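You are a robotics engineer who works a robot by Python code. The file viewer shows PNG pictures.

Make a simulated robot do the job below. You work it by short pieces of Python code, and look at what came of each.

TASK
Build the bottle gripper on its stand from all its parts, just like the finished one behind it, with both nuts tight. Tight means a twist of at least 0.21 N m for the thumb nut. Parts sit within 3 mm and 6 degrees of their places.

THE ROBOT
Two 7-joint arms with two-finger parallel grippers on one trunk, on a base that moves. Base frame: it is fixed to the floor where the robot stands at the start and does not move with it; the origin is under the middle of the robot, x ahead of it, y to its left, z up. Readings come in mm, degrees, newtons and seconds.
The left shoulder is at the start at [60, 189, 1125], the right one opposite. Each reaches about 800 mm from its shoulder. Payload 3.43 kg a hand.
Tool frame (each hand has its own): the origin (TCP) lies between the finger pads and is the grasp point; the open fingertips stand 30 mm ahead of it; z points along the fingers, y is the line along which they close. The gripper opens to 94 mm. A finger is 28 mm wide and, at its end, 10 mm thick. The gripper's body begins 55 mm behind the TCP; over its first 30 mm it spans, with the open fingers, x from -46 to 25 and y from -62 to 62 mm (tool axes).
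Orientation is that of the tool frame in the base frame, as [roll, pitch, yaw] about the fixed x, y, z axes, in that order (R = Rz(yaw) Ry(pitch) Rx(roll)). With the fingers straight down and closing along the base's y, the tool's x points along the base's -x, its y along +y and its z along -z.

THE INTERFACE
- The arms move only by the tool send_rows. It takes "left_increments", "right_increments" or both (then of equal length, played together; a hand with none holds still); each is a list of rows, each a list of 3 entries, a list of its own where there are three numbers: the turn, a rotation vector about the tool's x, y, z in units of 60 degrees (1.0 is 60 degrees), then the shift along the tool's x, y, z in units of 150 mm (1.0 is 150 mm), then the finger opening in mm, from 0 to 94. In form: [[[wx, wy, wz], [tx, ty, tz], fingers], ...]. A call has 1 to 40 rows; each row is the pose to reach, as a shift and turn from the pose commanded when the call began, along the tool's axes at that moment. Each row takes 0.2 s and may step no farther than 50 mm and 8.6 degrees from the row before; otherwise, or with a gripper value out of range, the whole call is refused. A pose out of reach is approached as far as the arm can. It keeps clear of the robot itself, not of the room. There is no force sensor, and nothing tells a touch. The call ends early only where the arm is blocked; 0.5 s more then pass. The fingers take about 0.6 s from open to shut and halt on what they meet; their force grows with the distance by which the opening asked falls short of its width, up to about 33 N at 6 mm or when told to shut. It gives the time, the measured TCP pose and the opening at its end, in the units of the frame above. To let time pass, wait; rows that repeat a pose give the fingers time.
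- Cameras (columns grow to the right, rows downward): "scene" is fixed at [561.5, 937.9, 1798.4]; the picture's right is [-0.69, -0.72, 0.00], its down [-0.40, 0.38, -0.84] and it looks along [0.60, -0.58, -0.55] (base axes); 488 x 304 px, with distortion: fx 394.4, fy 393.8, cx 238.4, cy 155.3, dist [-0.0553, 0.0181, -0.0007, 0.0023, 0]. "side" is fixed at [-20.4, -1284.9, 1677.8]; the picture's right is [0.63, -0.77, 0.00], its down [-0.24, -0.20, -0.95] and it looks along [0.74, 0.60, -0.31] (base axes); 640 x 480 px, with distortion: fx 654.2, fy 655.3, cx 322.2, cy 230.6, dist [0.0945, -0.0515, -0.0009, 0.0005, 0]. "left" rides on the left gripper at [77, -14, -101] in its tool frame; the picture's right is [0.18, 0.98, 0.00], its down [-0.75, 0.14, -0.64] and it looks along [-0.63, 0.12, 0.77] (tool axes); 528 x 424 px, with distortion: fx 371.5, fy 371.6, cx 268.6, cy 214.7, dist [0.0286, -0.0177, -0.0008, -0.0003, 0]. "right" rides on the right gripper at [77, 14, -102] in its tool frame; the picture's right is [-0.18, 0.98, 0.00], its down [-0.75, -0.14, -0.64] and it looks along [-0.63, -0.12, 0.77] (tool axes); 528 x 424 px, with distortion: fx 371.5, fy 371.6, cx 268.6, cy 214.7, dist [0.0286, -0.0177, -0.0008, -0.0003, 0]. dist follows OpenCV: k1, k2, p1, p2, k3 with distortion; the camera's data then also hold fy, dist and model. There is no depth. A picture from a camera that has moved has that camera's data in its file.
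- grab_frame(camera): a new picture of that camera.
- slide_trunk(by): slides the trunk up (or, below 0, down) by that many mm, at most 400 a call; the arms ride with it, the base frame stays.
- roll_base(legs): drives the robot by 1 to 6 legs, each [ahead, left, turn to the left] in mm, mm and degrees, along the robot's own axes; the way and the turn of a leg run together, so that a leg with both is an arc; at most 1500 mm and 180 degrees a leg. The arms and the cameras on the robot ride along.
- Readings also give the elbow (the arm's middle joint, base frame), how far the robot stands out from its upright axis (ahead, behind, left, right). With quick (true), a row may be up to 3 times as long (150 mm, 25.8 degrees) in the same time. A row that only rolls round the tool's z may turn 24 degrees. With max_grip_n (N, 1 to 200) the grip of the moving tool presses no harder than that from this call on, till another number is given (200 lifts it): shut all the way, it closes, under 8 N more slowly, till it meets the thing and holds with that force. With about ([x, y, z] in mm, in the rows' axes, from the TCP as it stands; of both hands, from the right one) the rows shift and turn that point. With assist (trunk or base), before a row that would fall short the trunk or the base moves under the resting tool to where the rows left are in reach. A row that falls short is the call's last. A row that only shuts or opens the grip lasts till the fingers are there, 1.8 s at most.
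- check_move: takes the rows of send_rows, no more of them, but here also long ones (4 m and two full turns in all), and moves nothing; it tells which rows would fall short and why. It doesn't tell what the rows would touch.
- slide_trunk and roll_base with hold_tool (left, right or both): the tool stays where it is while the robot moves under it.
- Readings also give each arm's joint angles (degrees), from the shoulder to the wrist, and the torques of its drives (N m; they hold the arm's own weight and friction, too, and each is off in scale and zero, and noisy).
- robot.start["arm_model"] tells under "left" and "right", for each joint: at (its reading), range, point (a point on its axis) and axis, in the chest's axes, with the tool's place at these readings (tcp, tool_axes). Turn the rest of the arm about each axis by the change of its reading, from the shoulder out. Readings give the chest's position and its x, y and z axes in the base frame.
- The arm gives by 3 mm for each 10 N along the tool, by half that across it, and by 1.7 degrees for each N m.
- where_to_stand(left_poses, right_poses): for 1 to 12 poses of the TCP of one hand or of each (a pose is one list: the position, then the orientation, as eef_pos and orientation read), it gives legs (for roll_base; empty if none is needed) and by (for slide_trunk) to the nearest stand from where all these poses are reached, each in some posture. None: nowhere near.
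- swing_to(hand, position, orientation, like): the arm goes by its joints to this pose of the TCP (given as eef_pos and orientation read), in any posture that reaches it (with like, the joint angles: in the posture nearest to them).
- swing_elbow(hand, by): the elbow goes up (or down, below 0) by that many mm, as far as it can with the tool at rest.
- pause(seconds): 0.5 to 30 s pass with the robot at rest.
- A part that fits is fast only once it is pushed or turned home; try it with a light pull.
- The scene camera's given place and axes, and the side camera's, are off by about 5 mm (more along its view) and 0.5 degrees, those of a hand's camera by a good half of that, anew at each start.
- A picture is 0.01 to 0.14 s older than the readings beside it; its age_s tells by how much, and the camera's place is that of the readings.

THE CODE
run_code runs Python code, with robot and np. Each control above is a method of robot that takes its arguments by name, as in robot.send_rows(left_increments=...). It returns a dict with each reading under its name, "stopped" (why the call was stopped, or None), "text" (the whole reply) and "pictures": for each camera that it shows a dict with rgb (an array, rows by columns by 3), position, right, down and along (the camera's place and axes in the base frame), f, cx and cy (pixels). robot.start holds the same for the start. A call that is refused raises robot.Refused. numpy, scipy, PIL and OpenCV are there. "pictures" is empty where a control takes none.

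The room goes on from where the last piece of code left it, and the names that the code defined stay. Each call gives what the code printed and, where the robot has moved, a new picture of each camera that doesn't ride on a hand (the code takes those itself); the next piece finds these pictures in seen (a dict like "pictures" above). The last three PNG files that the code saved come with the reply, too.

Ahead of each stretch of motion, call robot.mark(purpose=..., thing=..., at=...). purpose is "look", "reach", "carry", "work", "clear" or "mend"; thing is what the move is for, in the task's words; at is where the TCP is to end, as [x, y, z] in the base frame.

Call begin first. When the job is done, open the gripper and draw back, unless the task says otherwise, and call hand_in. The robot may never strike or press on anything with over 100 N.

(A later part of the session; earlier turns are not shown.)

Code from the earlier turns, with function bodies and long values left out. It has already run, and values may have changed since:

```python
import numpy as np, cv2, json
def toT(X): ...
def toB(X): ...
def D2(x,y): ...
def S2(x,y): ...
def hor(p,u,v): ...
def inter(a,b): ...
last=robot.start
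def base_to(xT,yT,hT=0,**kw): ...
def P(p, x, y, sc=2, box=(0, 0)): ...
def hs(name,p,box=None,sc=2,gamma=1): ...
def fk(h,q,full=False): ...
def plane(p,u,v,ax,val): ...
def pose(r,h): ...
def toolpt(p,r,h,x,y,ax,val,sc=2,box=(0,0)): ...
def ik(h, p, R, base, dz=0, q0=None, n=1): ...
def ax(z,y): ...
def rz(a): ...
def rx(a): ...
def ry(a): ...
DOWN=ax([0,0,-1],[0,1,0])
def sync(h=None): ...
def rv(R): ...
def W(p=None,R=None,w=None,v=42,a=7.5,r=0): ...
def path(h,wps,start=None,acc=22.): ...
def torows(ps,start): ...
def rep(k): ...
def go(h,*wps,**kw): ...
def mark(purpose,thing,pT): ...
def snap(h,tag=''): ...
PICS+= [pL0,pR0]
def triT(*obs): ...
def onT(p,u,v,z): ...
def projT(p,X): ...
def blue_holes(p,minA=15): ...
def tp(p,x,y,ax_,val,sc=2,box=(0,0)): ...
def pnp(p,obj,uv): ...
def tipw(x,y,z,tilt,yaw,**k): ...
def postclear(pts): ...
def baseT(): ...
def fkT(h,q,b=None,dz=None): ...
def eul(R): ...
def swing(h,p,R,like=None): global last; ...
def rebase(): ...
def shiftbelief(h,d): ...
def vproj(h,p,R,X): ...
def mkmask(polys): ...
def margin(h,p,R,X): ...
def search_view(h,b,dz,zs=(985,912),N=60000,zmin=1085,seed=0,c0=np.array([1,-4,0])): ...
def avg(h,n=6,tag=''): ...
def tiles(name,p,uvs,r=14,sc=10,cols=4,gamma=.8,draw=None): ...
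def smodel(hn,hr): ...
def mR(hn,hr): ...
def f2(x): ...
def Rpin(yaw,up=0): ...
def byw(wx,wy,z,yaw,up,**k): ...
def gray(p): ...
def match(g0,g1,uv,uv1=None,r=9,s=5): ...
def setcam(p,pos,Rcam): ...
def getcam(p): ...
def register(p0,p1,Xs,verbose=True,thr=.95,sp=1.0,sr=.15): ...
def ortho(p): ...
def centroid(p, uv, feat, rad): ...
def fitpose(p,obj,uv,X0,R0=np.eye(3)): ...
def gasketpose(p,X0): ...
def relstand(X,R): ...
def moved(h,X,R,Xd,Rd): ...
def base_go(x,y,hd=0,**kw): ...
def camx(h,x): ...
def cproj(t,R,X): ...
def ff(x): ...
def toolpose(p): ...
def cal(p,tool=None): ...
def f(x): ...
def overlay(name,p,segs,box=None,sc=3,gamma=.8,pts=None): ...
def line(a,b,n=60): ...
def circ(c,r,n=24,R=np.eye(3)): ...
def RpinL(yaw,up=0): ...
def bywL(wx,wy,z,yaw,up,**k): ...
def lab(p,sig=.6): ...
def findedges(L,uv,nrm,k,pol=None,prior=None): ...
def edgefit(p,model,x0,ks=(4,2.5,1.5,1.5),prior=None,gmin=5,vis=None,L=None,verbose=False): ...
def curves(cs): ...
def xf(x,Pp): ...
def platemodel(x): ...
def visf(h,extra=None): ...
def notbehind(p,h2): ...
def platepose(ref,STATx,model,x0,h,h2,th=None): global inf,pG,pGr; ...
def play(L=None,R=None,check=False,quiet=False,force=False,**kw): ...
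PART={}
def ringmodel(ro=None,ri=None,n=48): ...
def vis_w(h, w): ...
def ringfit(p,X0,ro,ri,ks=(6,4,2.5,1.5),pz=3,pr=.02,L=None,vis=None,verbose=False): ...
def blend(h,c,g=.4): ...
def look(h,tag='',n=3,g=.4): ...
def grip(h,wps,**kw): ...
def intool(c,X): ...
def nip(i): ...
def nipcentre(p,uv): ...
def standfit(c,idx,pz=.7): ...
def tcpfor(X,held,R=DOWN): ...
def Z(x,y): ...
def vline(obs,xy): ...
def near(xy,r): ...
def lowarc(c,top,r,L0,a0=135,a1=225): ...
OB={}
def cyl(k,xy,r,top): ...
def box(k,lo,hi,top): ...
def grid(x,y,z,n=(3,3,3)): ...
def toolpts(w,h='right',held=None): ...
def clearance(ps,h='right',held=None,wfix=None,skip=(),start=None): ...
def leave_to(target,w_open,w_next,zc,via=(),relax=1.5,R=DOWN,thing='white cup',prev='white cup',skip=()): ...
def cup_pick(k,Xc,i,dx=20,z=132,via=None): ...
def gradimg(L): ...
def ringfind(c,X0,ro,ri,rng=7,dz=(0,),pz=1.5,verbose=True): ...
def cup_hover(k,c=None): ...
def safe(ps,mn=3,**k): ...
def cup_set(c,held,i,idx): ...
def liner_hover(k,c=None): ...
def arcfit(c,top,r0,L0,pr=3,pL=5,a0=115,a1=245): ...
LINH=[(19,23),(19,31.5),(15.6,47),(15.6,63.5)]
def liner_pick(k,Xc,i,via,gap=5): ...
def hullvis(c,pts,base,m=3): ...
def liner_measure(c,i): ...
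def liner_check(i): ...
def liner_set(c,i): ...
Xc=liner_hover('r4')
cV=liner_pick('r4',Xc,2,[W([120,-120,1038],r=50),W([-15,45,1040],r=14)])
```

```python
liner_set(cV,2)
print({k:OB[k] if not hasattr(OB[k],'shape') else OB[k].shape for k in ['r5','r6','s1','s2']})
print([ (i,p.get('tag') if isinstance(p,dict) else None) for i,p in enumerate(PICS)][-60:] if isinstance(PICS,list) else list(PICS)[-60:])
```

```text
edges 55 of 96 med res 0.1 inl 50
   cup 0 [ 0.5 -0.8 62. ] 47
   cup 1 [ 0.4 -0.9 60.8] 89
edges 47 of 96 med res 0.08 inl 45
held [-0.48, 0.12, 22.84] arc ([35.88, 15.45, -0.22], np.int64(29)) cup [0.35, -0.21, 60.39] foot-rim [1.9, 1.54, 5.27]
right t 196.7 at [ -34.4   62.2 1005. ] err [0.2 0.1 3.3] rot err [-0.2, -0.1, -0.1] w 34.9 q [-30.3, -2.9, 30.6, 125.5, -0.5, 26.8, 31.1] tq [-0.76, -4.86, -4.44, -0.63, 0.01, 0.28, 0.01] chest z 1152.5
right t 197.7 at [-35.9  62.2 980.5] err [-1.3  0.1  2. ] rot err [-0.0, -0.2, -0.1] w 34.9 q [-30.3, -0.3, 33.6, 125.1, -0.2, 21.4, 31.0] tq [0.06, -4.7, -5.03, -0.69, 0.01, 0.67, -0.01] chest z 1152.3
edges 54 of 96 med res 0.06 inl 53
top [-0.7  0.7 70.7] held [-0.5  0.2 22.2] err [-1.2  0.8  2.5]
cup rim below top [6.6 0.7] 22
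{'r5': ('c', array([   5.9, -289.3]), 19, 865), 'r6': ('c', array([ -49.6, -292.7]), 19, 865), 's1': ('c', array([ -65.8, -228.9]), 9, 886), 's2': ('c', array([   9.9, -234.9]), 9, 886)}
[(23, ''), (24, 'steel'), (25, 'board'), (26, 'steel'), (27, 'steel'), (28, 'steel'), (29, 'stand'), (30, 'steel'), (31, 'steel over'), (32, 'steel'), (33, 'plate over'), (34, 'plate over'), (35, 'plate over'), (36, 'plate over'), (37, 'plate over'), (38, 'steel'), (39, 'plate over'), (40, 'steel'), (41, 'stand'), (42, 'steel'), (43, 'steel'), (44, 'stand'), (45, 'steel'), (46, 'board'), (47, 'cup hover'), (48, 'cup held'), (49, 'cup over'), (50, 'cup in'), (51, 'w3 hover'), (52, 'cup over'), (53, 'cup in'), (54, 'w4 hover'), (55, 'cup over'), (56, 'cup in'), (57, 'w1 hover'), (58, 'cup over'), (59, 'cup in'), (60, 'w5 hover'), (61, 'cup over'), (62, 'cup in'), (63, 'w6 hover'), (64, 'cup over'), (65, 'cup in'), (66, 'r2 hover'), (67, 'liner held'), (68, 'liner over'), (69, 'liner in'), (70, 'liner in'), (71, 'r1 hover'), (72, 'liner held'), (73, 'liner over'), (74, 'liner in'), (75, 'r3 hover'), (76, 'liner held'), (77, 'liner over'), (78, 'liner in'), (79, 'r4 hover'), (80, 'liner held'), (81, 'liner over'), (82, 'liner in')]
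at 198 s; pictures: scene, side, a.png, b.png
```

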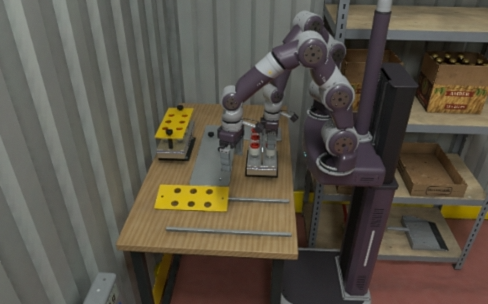

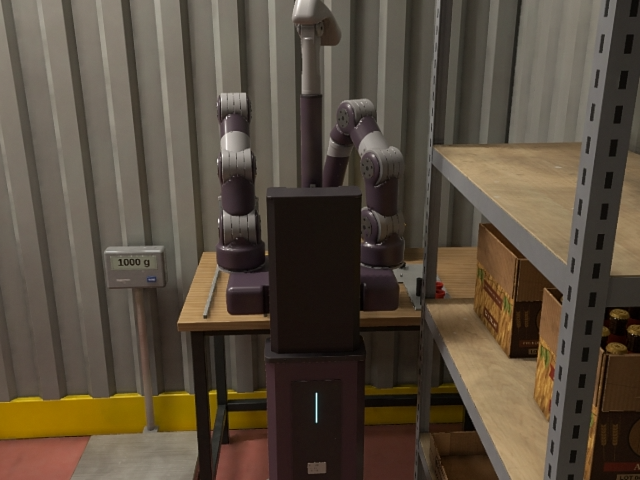

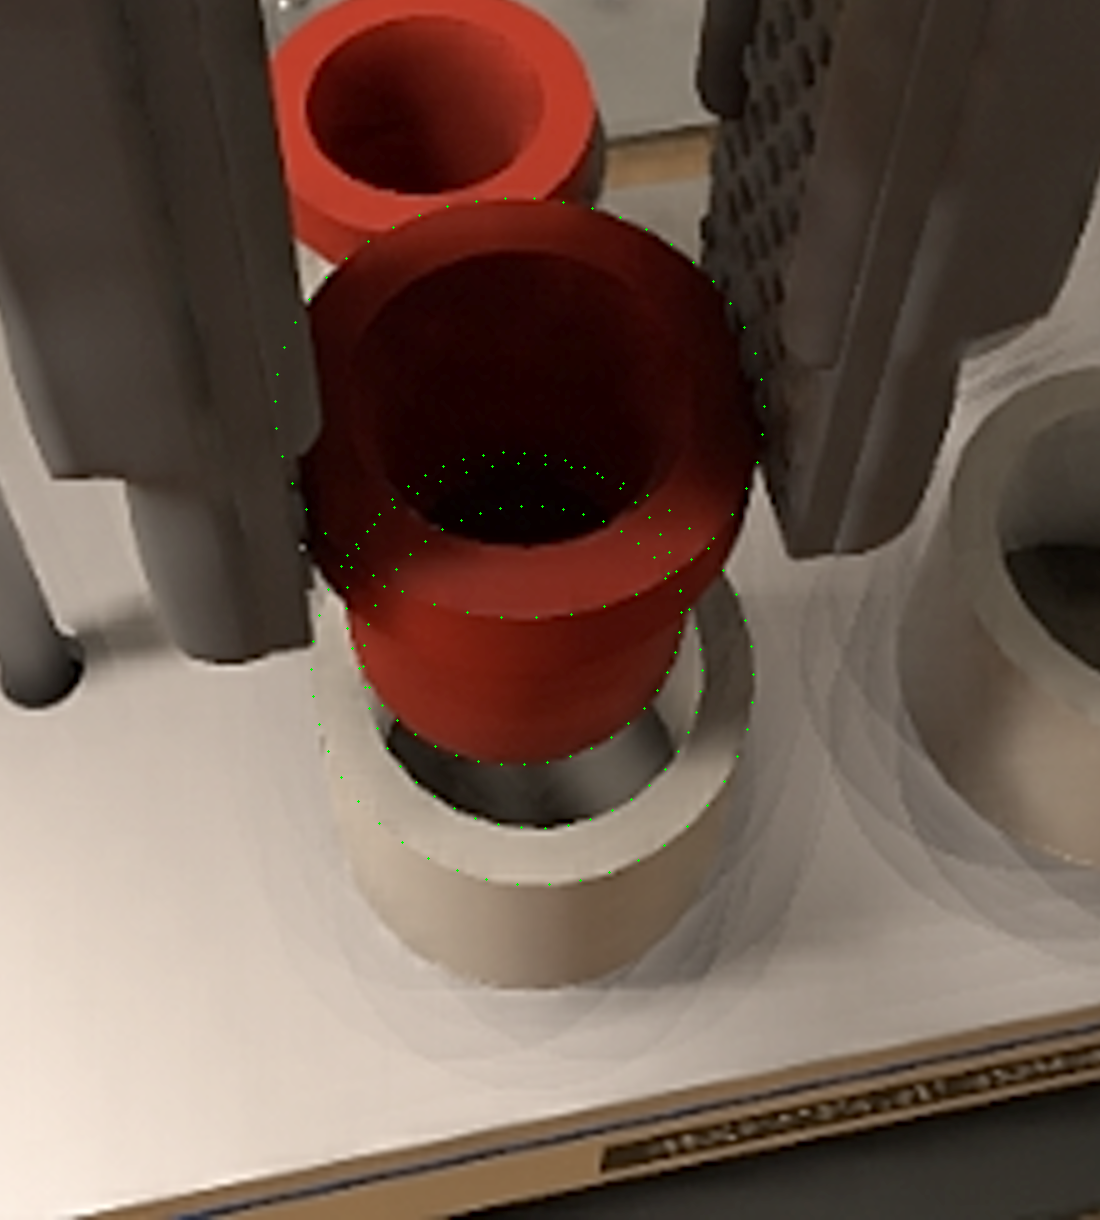

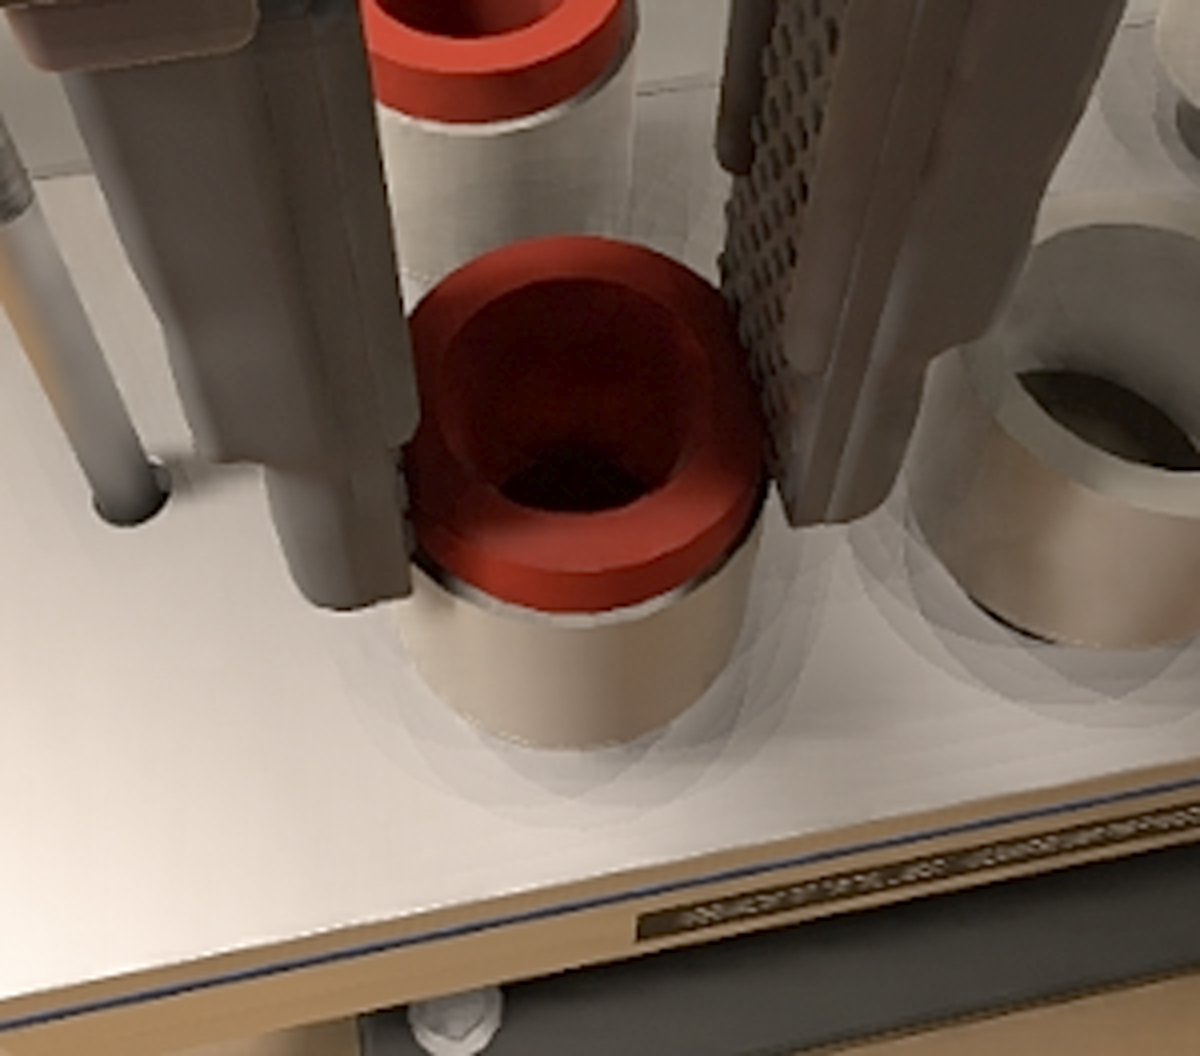

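```python
def seen_in(X,idx=None):
    out=[]
    for i,p in enumerate(PICS):
        try:
            c=cal(p)
        except Exception as e: continue
        g=projT(c,np.array([X],float))[0]
        d=np.array(X)-toT(np.array(c['position']))
        if 10<g[0]<518 and 10<g[1]<414 and np.dot(toB(np.array(X,float))-np.array(c['position']),c['along'])>0: out.append((i,p.get('tag'),g.round().tolist(),round(float(np.linalg.norm(d)))))
    return out
for k,X in dict(r5=[6,-289,864],r6=[-51,-291,864],s1=[-65,-229,885],s2=[10,-235,885]).items(): print(k,seen_in(X))
```

```text
r5 [(0, 'first', [36.0, 140.0], 608), (1, 'first', [60.0, 201.0], 487), (21, '', [252.0, 347.0], 320), (23, '', [238.0, 243.0], 354), (29, 'stand', [83.0, 242.0], 538), (30, 'steel', [322.0, 49.0], 846), (31, 'steel over', [83.0, 242.0], 535), (33, 'plate over', [83.0, 242.0], 535), (34, 'plate over', [83.0, 242.0], 535), (35, 'plate over', [83.0, 242.0], 535), (36, 'plate over', [83.0, 242.0], 535), (37, 'plate over', [83.0, 242.0], 535), (39, 'plate over', [82.0, 241.0], 535), (41, 'stand', [94.0, 248.0], 539), (44, 'stand', [127.0, 266.0], 557)]
r6 [(1, 'first', [28.0, 159.0], 466), (11, 'gap', [246.0, 209.0], 284), (23, '', [243.0, 300.0], 330), (29, 'stand', [38.0, 219.0], 526), (30, 'steel', [330.0, 19.0], 836), (31, 'steel over', [38.0, 219.0], 523), (33, 'plate over', [38.0, 219.0], 523), (34, 'plate over', [38.0, 219.0], 523), (35, 'plate over', [38.0, 219.0], 523), (36, 'plate over', [38.0, 219.0], 523), (37, 'plate over', [38.0, 219.0], 523), (39, 'plate over', [37.0, 219.0], 523), (41, 'stand', [51.0, 227.0], 526), (44, 'stand', [89.0, 247.0], 539)]
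s1 [(1, 'first', [68.0, 148.0], 410), (21, '', [269.0, 398.0], 231), (23, '', [254.0, 281.0], 265), (29, 'stand', [55.0, 190.0], 471), (30, 'steel', [325.0, 16.0], 770), (31, 'steel over', [54.0, 190.0], 468), (33, 'plate over', [55.0, 190.0], 468), (34, 'plate over', [55.0, 190.0], 468), (35, 'plate over', [55.0, 190.0], 468), (36, 'plate over', [55.0, 190.0], 468), (37, 'plate over', [55.0, 190.0], 468), (39, 'plate over', [54.0, 189.0], 468), (41, 'stand', [69.0, 199.0], 470), (44, 'stand', [109.0, 222.0], 483)]
s2 [(1, 'first', [100.0, 209.0], 445), (10, 'gasket', [491.0, 196.0], 176), (14, 'stand', [108.0, 19.0], 478), (16, 'stand', [108.0, 19.0], 478), (17, 'gasket over', [107.0, 19.0], 478), (18, 'gasket over', [107.0, 19.0], 478), (19, 'gasket on', [107.0, 19.0], 478), (20, 'gasket on', [107.0, 19.0], 478), (21, '', [264.0, 297.0], 276), (22, 'gasket down', [107.0, 19.0], 478), (23, '', [248.0, 202.0], 310), (29, 'stand', [111.0, 229.0], 492), (30, 'steel', [314.0, 58.0], 792), (31, 'steel over', [111.0, 228.0], 489), (33, 'plate over', [111.0, 229.0], 489), (34, 'plate over', [111.0, 228.0], 489), (35, 'plate over', [111.0, 228.0], 489), (36, 'plate over', [111.0, 228.0], 489), (37, 'plate over', [111.0, 229.0], 489), (39, 'plate over', [111.0, 228.0], 489), (41, 'stand', [123.0, 236.0], 494), (44, 'stand', [156.0, 255.0], 514), (60, 'w5 hover', [269.0, 119.0], 155), (64, 'cup over', [39.0, 148.0], 316)]
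at 198 s; pictures: none, as the robot has not moved
```

```python
est=dict(r5=[6,-289,864],r6=[-51,-291,864],s1=[-65,-229,885],s2=[10,-235,885])
segs=[circ(np.array(v,float),18.9 if k[0]=='r' else 9,24) for k,v in est.items()]
overlay('a.png',cal(PICS[23]),segs,box=(200,80,360,260),sc=6)
overlay('b.png',cal(PICS[21]),segs,box=(180,0,360,180),sc=6)
overlay('c.png',cal(PICS[37]),segs,box=(380,150,528,280),sc=7)
```

```text
at 198 s; pictures: a.png, b.png, c.png
```

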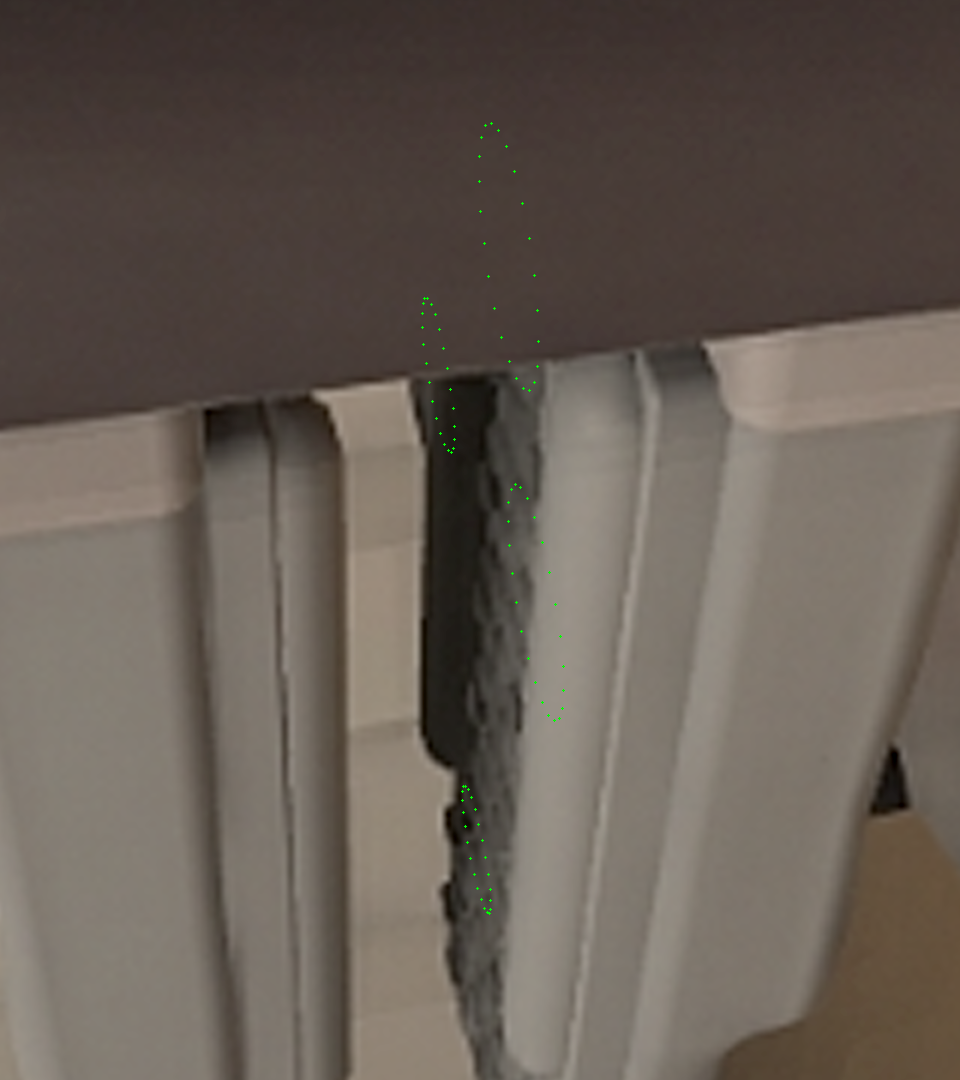

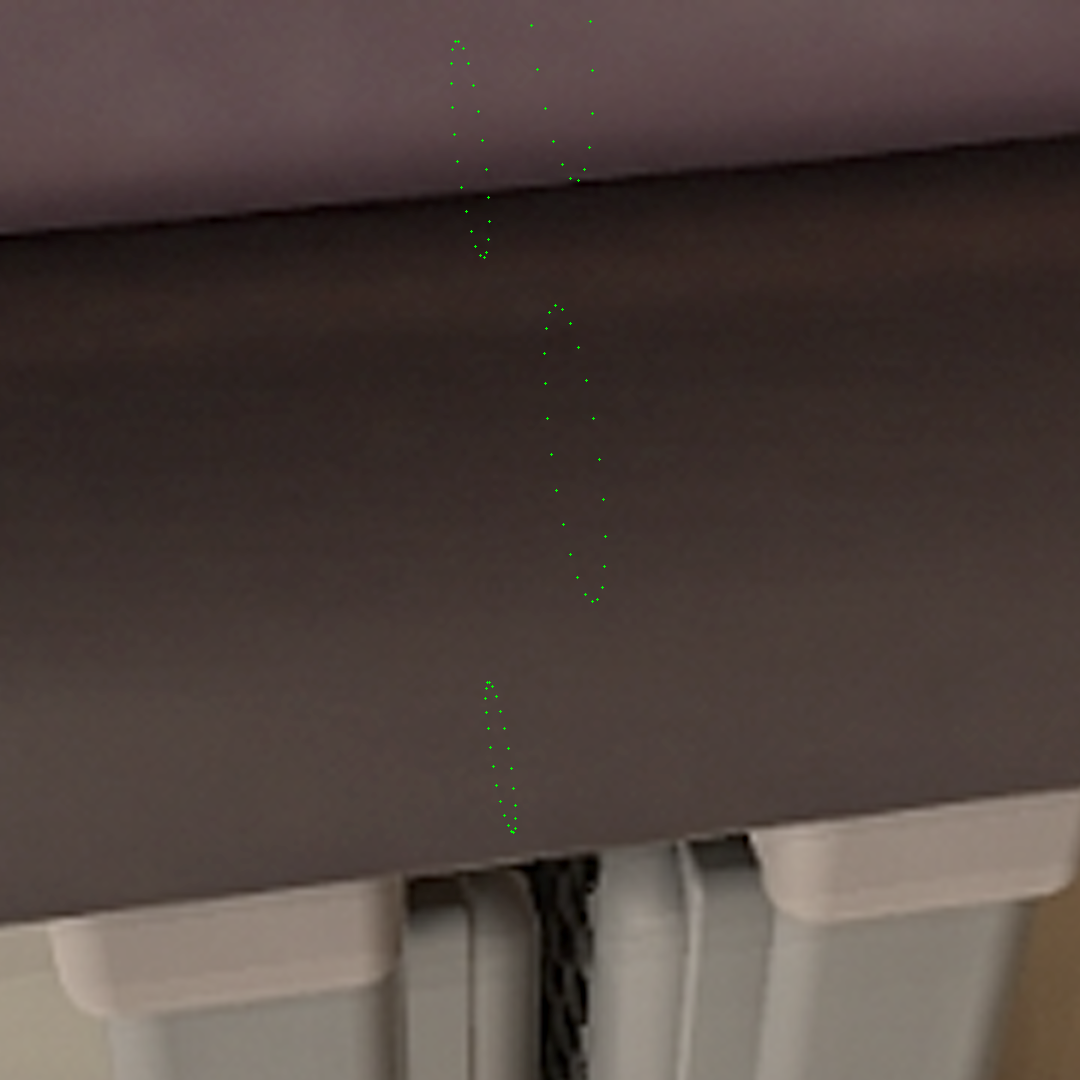

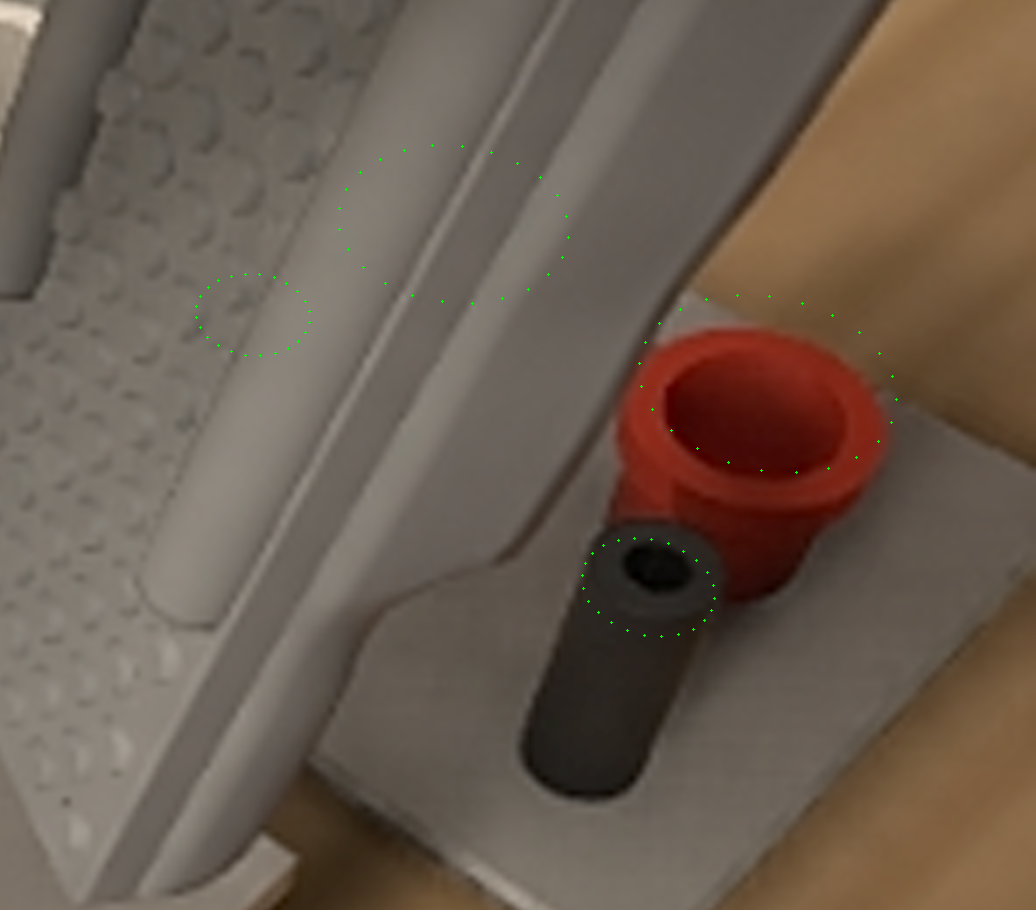

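```python
for i in (37,41,44):
    c=cal(PICS[i])
    for k,(X,ro,ri) in dict(r6=([-54,-284,864],18.9,13.27),s1=([-64,-232,885],9,4.5)).items():
        try:
            x,inf=ringfind(c,X,ro,ri,rng=8,pz=.05,verbose=False);print(i,k,x.round(1),inf['inl'])
        except Exception as e: print(i,k,e)
overlay('a.png',cal(PICS[44]),segs,box=(330,130,528,280),sc=5)
overlay('b.png',cal(PICS[1]),segs,box=(380,170,528,320),sc=6)
overlay('c.png',cal(PICS[64]),segs,box=(380,200,528,424),sc=4)
```

```text
37 r6 [ -53.6 -283.5  864.    18.9   13.3] 68
37 s1 [ -63.9 -232.8  885.     9.4    4.6] 85
41 r6 [ -58.7 -286.4  864.    18.9   13.3] 21
41 s1 [ -72.1 -242.6  885.     9.     4.5] 37
numpy/_core/fromnumeric.py:3860: RuntimeWarning: Mean of empty slice.
  return _methods._mean(a, axis=axis, dtype=dtype,
numpy/_core/_methods.py:144: RuntimeWarning: invalid value encountered in scalar divide
  ret = ret.dtype.type(ret / rcount)
44 r6 [ -62.  -292.   864.    18.9   13.3] 0
44 s1 [ -72.  -240.   885.     9.     4.5] 0
at 198 s; pictures: a.png, b.png, c.png
```

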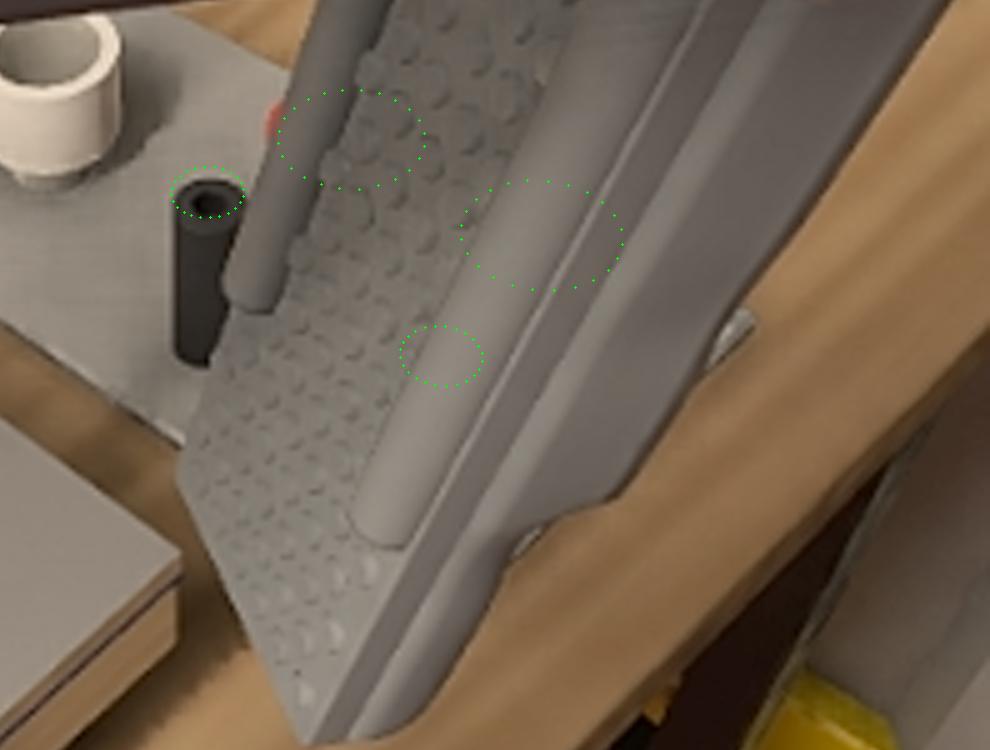

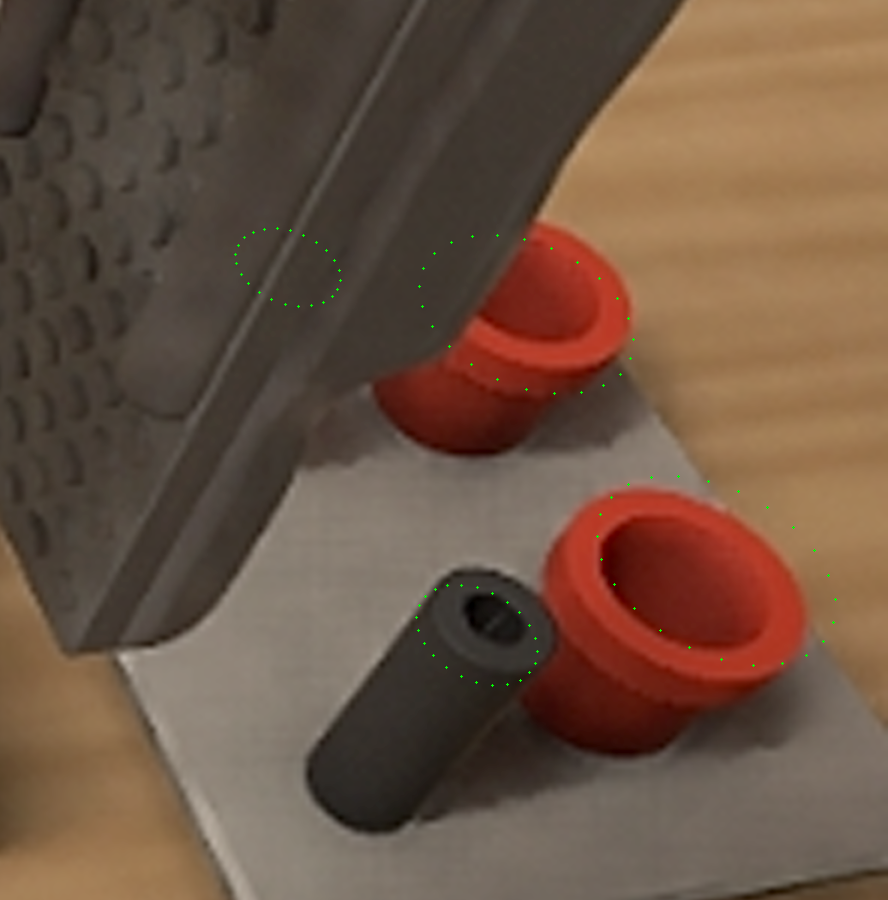

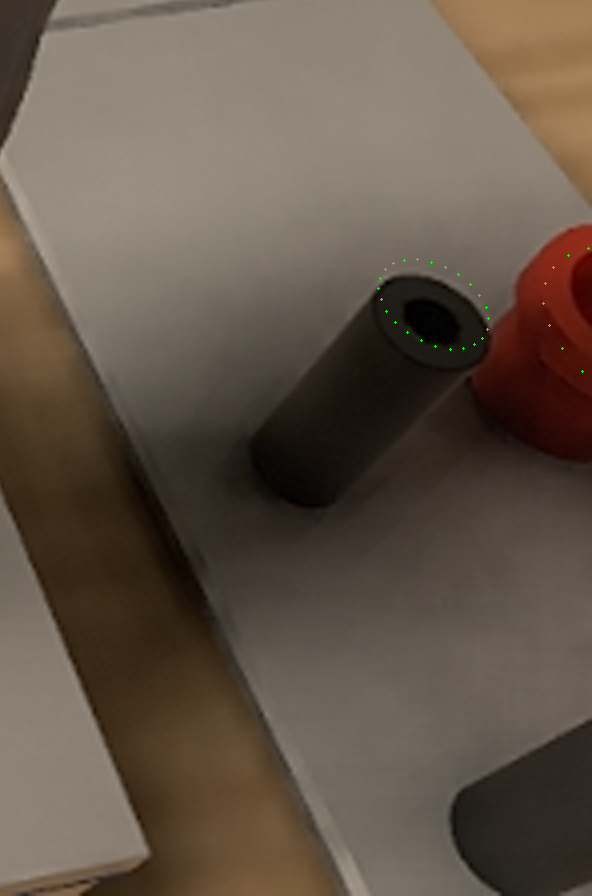

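```python
for i,ks in ((1,('r5','r6','s1')),(64,('s2',)),(44,('s2',))):
    c=cal(PICS[i])
    for k in ks:
        X,ro,ri=dict(r5=([9,-286,864],18.9,13.27),r6=([-54,-284,864],18.9,13.27),s1=([-64,-232,885],9.4,4.6),s2=([7,-233,885],9.4,4.6))[k]
        x,inf=ringfind(c,X,ro,ri,rng=6,pz=.05,verbose=False);print(i,k,x.round(1),inf['inl'])
c=cal(PICS[64]);print(onT(c,P(c,255,450,4,(380,200,528,424)),824.3) if False else '')
```

```text
1 r5 [  11.5 -292.1  864.    18.9   13.3] 46
1 r6 [ -52.6 -284.1  864.    19.    13.3] 93
1 s1 [ -63.  -233.1  885.     9.6    4.6] 91
64 s2 [   6.8 -232.7  885.     9.4    4.6] 88
44 s2 [  10.9 -229.8  885.     9.4    4.6] 24

at 198 s; pictures: none, as the robot has not moved
```

```python
PART['r5']=np.array([10,-289.5,864.]);PART['r6']=np.array([-53,-284,864.]);PART['s1']=np.array([-63.5,-233,885.]);PART['s2']=np.array([7.5,-232.7,885.])
for k in ('r5','r6'): cyl(k,PART[k],19,865)
for k in ('s1','s2'): cyl(k,PART[k],9.5,886)
RY45=rz(-45)@DOWN
for k in ('r5','r6'):
    q,e,pts=ik('right',[*PART[k][:2],887],RY45,baseT(),dz=25);print(q.round(),e,postclear(pts))
leave_to([*PART['r5'][:2],908],48,56,1008,via=[W([-12,-110,1026],rz(-15)@DOWN,r=40),W([2,-190,1016],r=40)],R=RY45,skip=('c2','l2'),thing='red liner',prev='red liner')
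c=look('right','r5 hover');Xc=liner_hover('r5',c)
```

```text
Traceback (most recent call last):
  File "code100", line 6, in <module>
    q,e,pts=ik('right',[*PART[k][:2],887],RY45,baseT(),dz=25);print(q.round(),e,postclear(pts))
            ~~^^^^^^^^^^^^^^^^^^^^^^^^^^^^^^^^^^^^^^^^^^^^^^^
  File "code9", line 16, in ik
    Rb=Rot.from_euler('z',base[2],degrees=True).as_matrix()
                          ~~~~^^^
IndexError: tuple index out of range
at 198 s; pictures: none, as the robot has not moved
```

```python
print(baseT())
def B3():
    b=baseT();return (b[0][0],b[0][1],b[1])
for k in ('r5','r6'):
    q,e,pts=ik('right',[*PART[k][:2],887],RY45,B3(),dz=25);print(q.round(),e,postclear(pts));assert postclear(pts)>70
leave_to([*PART['r5'][:2],908],48,56,1008,via=[W([-12,-110,1026],rz(-15)@DOWN,r=40),W([2,-190,1016],r=40)],R=RY45,skip=('c2','l2'),thing='red liner',prev='red liner')
c=look('right','r5 hover');Xc=liner_hover('r5',c)
```

```text
((np.float64(-311.01395800639665), np.float64(123.86754185498064), np.float64(0.3494757875829606)), np.float64(27.799999999999727))
[ 84.  25.  35. 104.  -0.  16. -11.] 0.0 183.0
[ 94.  20.  39. 110.  -0.  11. -21.] 0.0 168.0
  clear [(7.0, 'rodR'), (8.5, 'c1'), (15.9, 'r5'), (18.4, 's2')]
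right t 202.1 at [   9.9 -293.4  907.7] err [-0.1 -3.9 -0.3] rot err [-0.0, 0.0, 0.1] w 55.5 q [41.7, 24.5, 33.2, 102.3, 0.2, 20.0, 3.4] tq [-0.34, -11.51, -7.79, -2.16, -0.02, 0.01, 0.0] chest z 1156.3
  blend [-0.5, -3.1, 0.1] [0.02, -0.0, 0.1]
edges 87 of 96 med res 0.13 inl 84
r5 [  11.9 -289.3  864.3] [1.9 0.2 0.3]
at 202 s; pictures: scene, side, a.png
```

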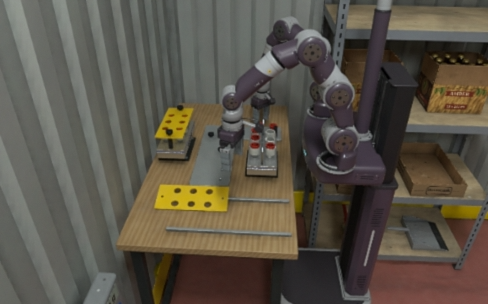

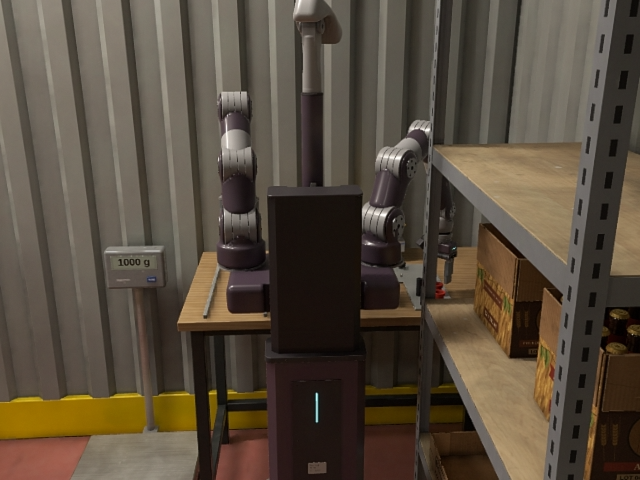

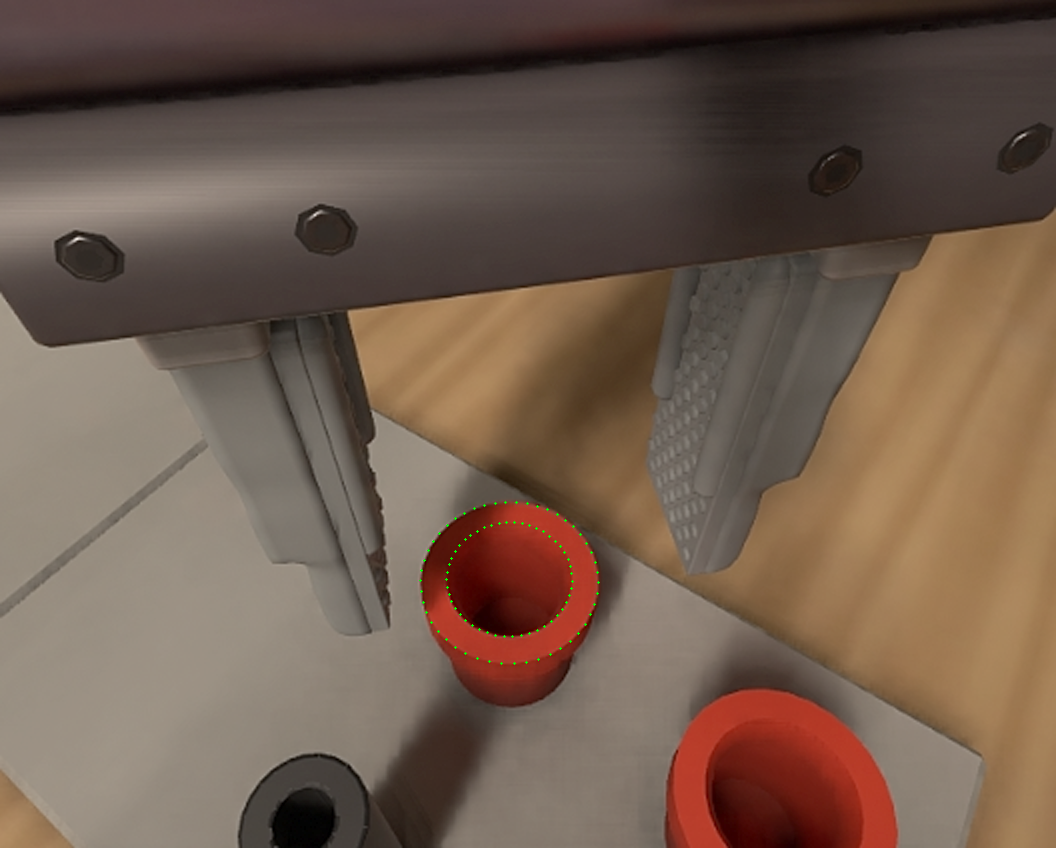

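```python
def B3(): return baseT()[0]
for k,(ro,ri) in dict(r6=(18.9,13.27),s2=(9.4,4.6)).items():
    x,inf=ringfind(c,PART[k],ro,ri,rng=4,pz=.5);print(k,x.round(2));
    if inf['inl']>30: PART[k]=x[:3]
def liner_pick2(k,Xc,i,via,R,gap=5,lift=75):
    ps=path('right',[W(Xc+[0,0,23],R,52,v=12)]);safe(ps,skip=(k,),mn=2)
    p,R,_=ps[-1];st=(p,R,0.);end=nip(i)+[0,0,60.4+gap+63]
    ps2=path('right',[W(p+[0,0,lift],v=30,r=20),*via,W(end+[0,0,16],DOWN,r=10),W(end,v=14)],start=st);safe(ps2,held=LINH,wfix=37,skip=(k,),start=st)
    t=play(R=ps+ps2,check=True);assert 'every row' in t,t
    play(R=ps+[st],quiet=True);print('w',last['right_gripper_width']);assert 33<last['right_gripper_width']<40;OB.pop(k)
    c=cal(avg('right',2,'liner held'));x,inf=ringfind(c,c['tool'][0]+[0,0,-23],18.9,13.27,rng=2,pz=3);print('held',intool(c,x[:3]).round(2).tolist())
    mark('carry','red liner',nip(i)+[0,0,92]);play(R=ps2)
    return look('right','liner over')
cV=liner_pick2('r5',Xc,1,[W([-25,-215,1022],rz(-30)@DOWN,r=40),W([-46,-115,1036],rz(-12)@DOWN,r=40)],RY45)
top,foot,rim=liner_measure(cV,1)
```

```text
edges 59 of 96 med res 0.09 inl 59
r6 [ -52.  -281.1  865.1   18.9   13.4]
edges 60 of 96 med res 0.13 inl 56
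s2 [   7.7 -230.6  885.5    9.4    4.6]
  clear [(17.1, 'r6'), (19.6, 's2'), (32.3, 'board2'), (36.3, 'table')]
  clear [(3.9, 'c1'), (19.1, 'r6'), (19.7, 'rodR'), (20.1, 's2')]
w 35.6
edges 57 of 96 med res 0.11 inl 57
held [-1.51, 0.17, 23.49]
right t 206.8 at [ -35.1    2.  1016.6] err [-0.6  2.6  0.2] rot err [-0.1, 0.1, 0.1] w 35.6 q [-16.9, -8.1, 30.5, 130.6, 0.1, 26.9, 17.1] tq [-0.66, -5.73, -6.36, -2.65, -0.04, -0.05, 0.06] chest z 1155.9
  blend [-1.1, 2.5, 0.3] [-0.03, 0.12, 0.06]
edges 53 of 96 med res 0.1 inl 50
   cup 0 [ 0.5 -0.2 61.8] 73
edges 44 of 96 med res 0.08 inl 42
held [-1.56, 0.19, 23.45] arc ([35.89, 15.45, -0.55], np.int64(29)) cup [0.43, -0.23, 60.61] foot-rim [-0.06, 2.52, 5.14]
at 207 s; pictures: scene, side, a.png
```

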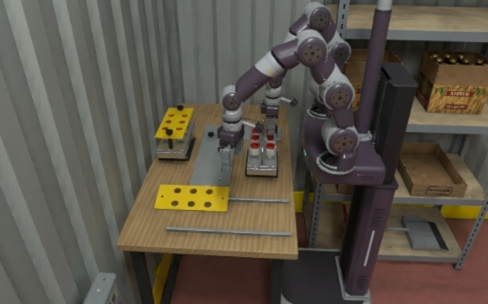

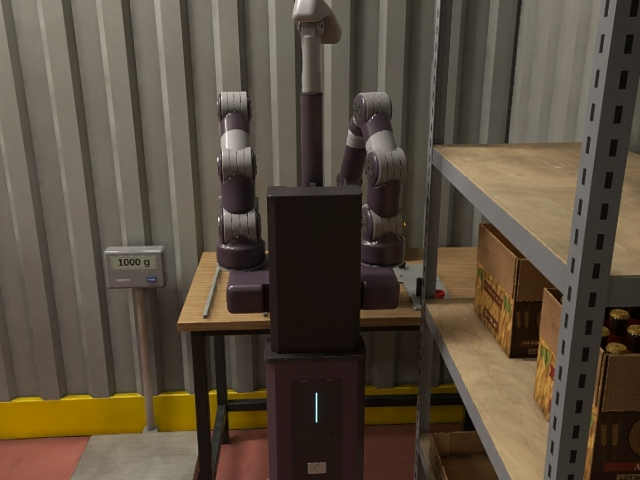

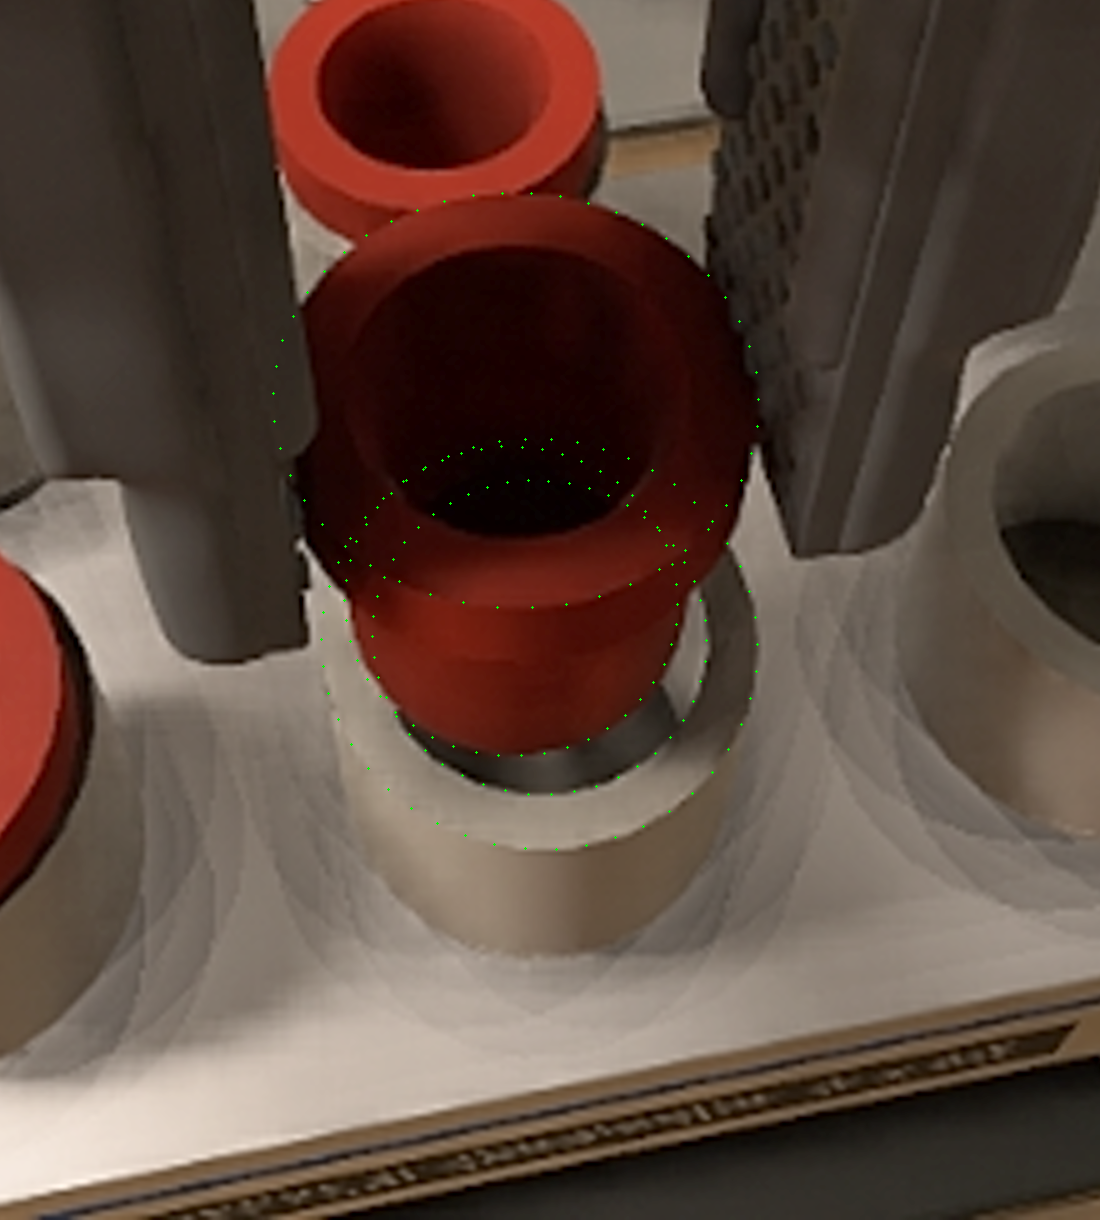

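```python
liner_set(cV,1)
for k in ('r6',):
    for yw in (-35,-45,-55):
        q,e,pts=ik('right',[*PART[k][:2],887],rz(yw)@DOWN,B3(),dz=baseT()[1]);print(q.round(),e,postclear(pts),pts[3].round())
```

```text
edges 53 of 96 med res 0.1 inl 50
   cup 0 [ 0.5 -0.2 61.8] 73
edges 44 of 96 med res 0.08 inl 42
held [-1.56, 0.19, 23.45] arc ([35.89, 15.45, -0.55], np.int64(29)) cup [0.43, -0.23, 60.61] foot-rim [-0.06, 2.52, 5.14]
right t 208.4 at [ -34.5   -1.9 1002.1] err [ 1.1 -1.2 -0.5] rot err [-0.1, 0.1, 0.1] w 35.6 q [-16.1, -6.4, 32.5, 130.3, 0.1, 23.6, 16.4] tq [-0.45, -5.46, -6.48, -2.34, -0.02, 0.02, 0.02] chest z 1155.9
right t 209.6 at [-36.   -1.8 981.2] err [-0.4 -1.2  1.8] rot err [0.2, -0.0, -0.1] w 35.6 q [-15.7, -3.5, 35.4, 129.3, 0.8, 18.7, 15.3] tq [-0.13, -3.9, -4.48, -0.99, -0.07, 0.29, -0.03] chest z 1155.9
edges 57 of 96 med res 0.09 inl 54
top [ 0.2 -0.5 69.6] held [-1.6  0.2 23.4] err [-0.3 -0.7  1.7]
cup rim below top [9.5 0.6] 24
[ 48.  21.  40. 109.  -0.  10. -12.] 0.0 101.0 [-107. -221. 1352.]
[ 48.  21.  40. 109.  -0.  10.  -2.] 0.0 101.0 [-107. -221. 1352.]
[ 48.  21.  40. 109.  -0.  10.   8.] 0.0 101.0 [-107. -221. 1352.]
at 210 s; pictures: scene, side, a.png, b.png
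```

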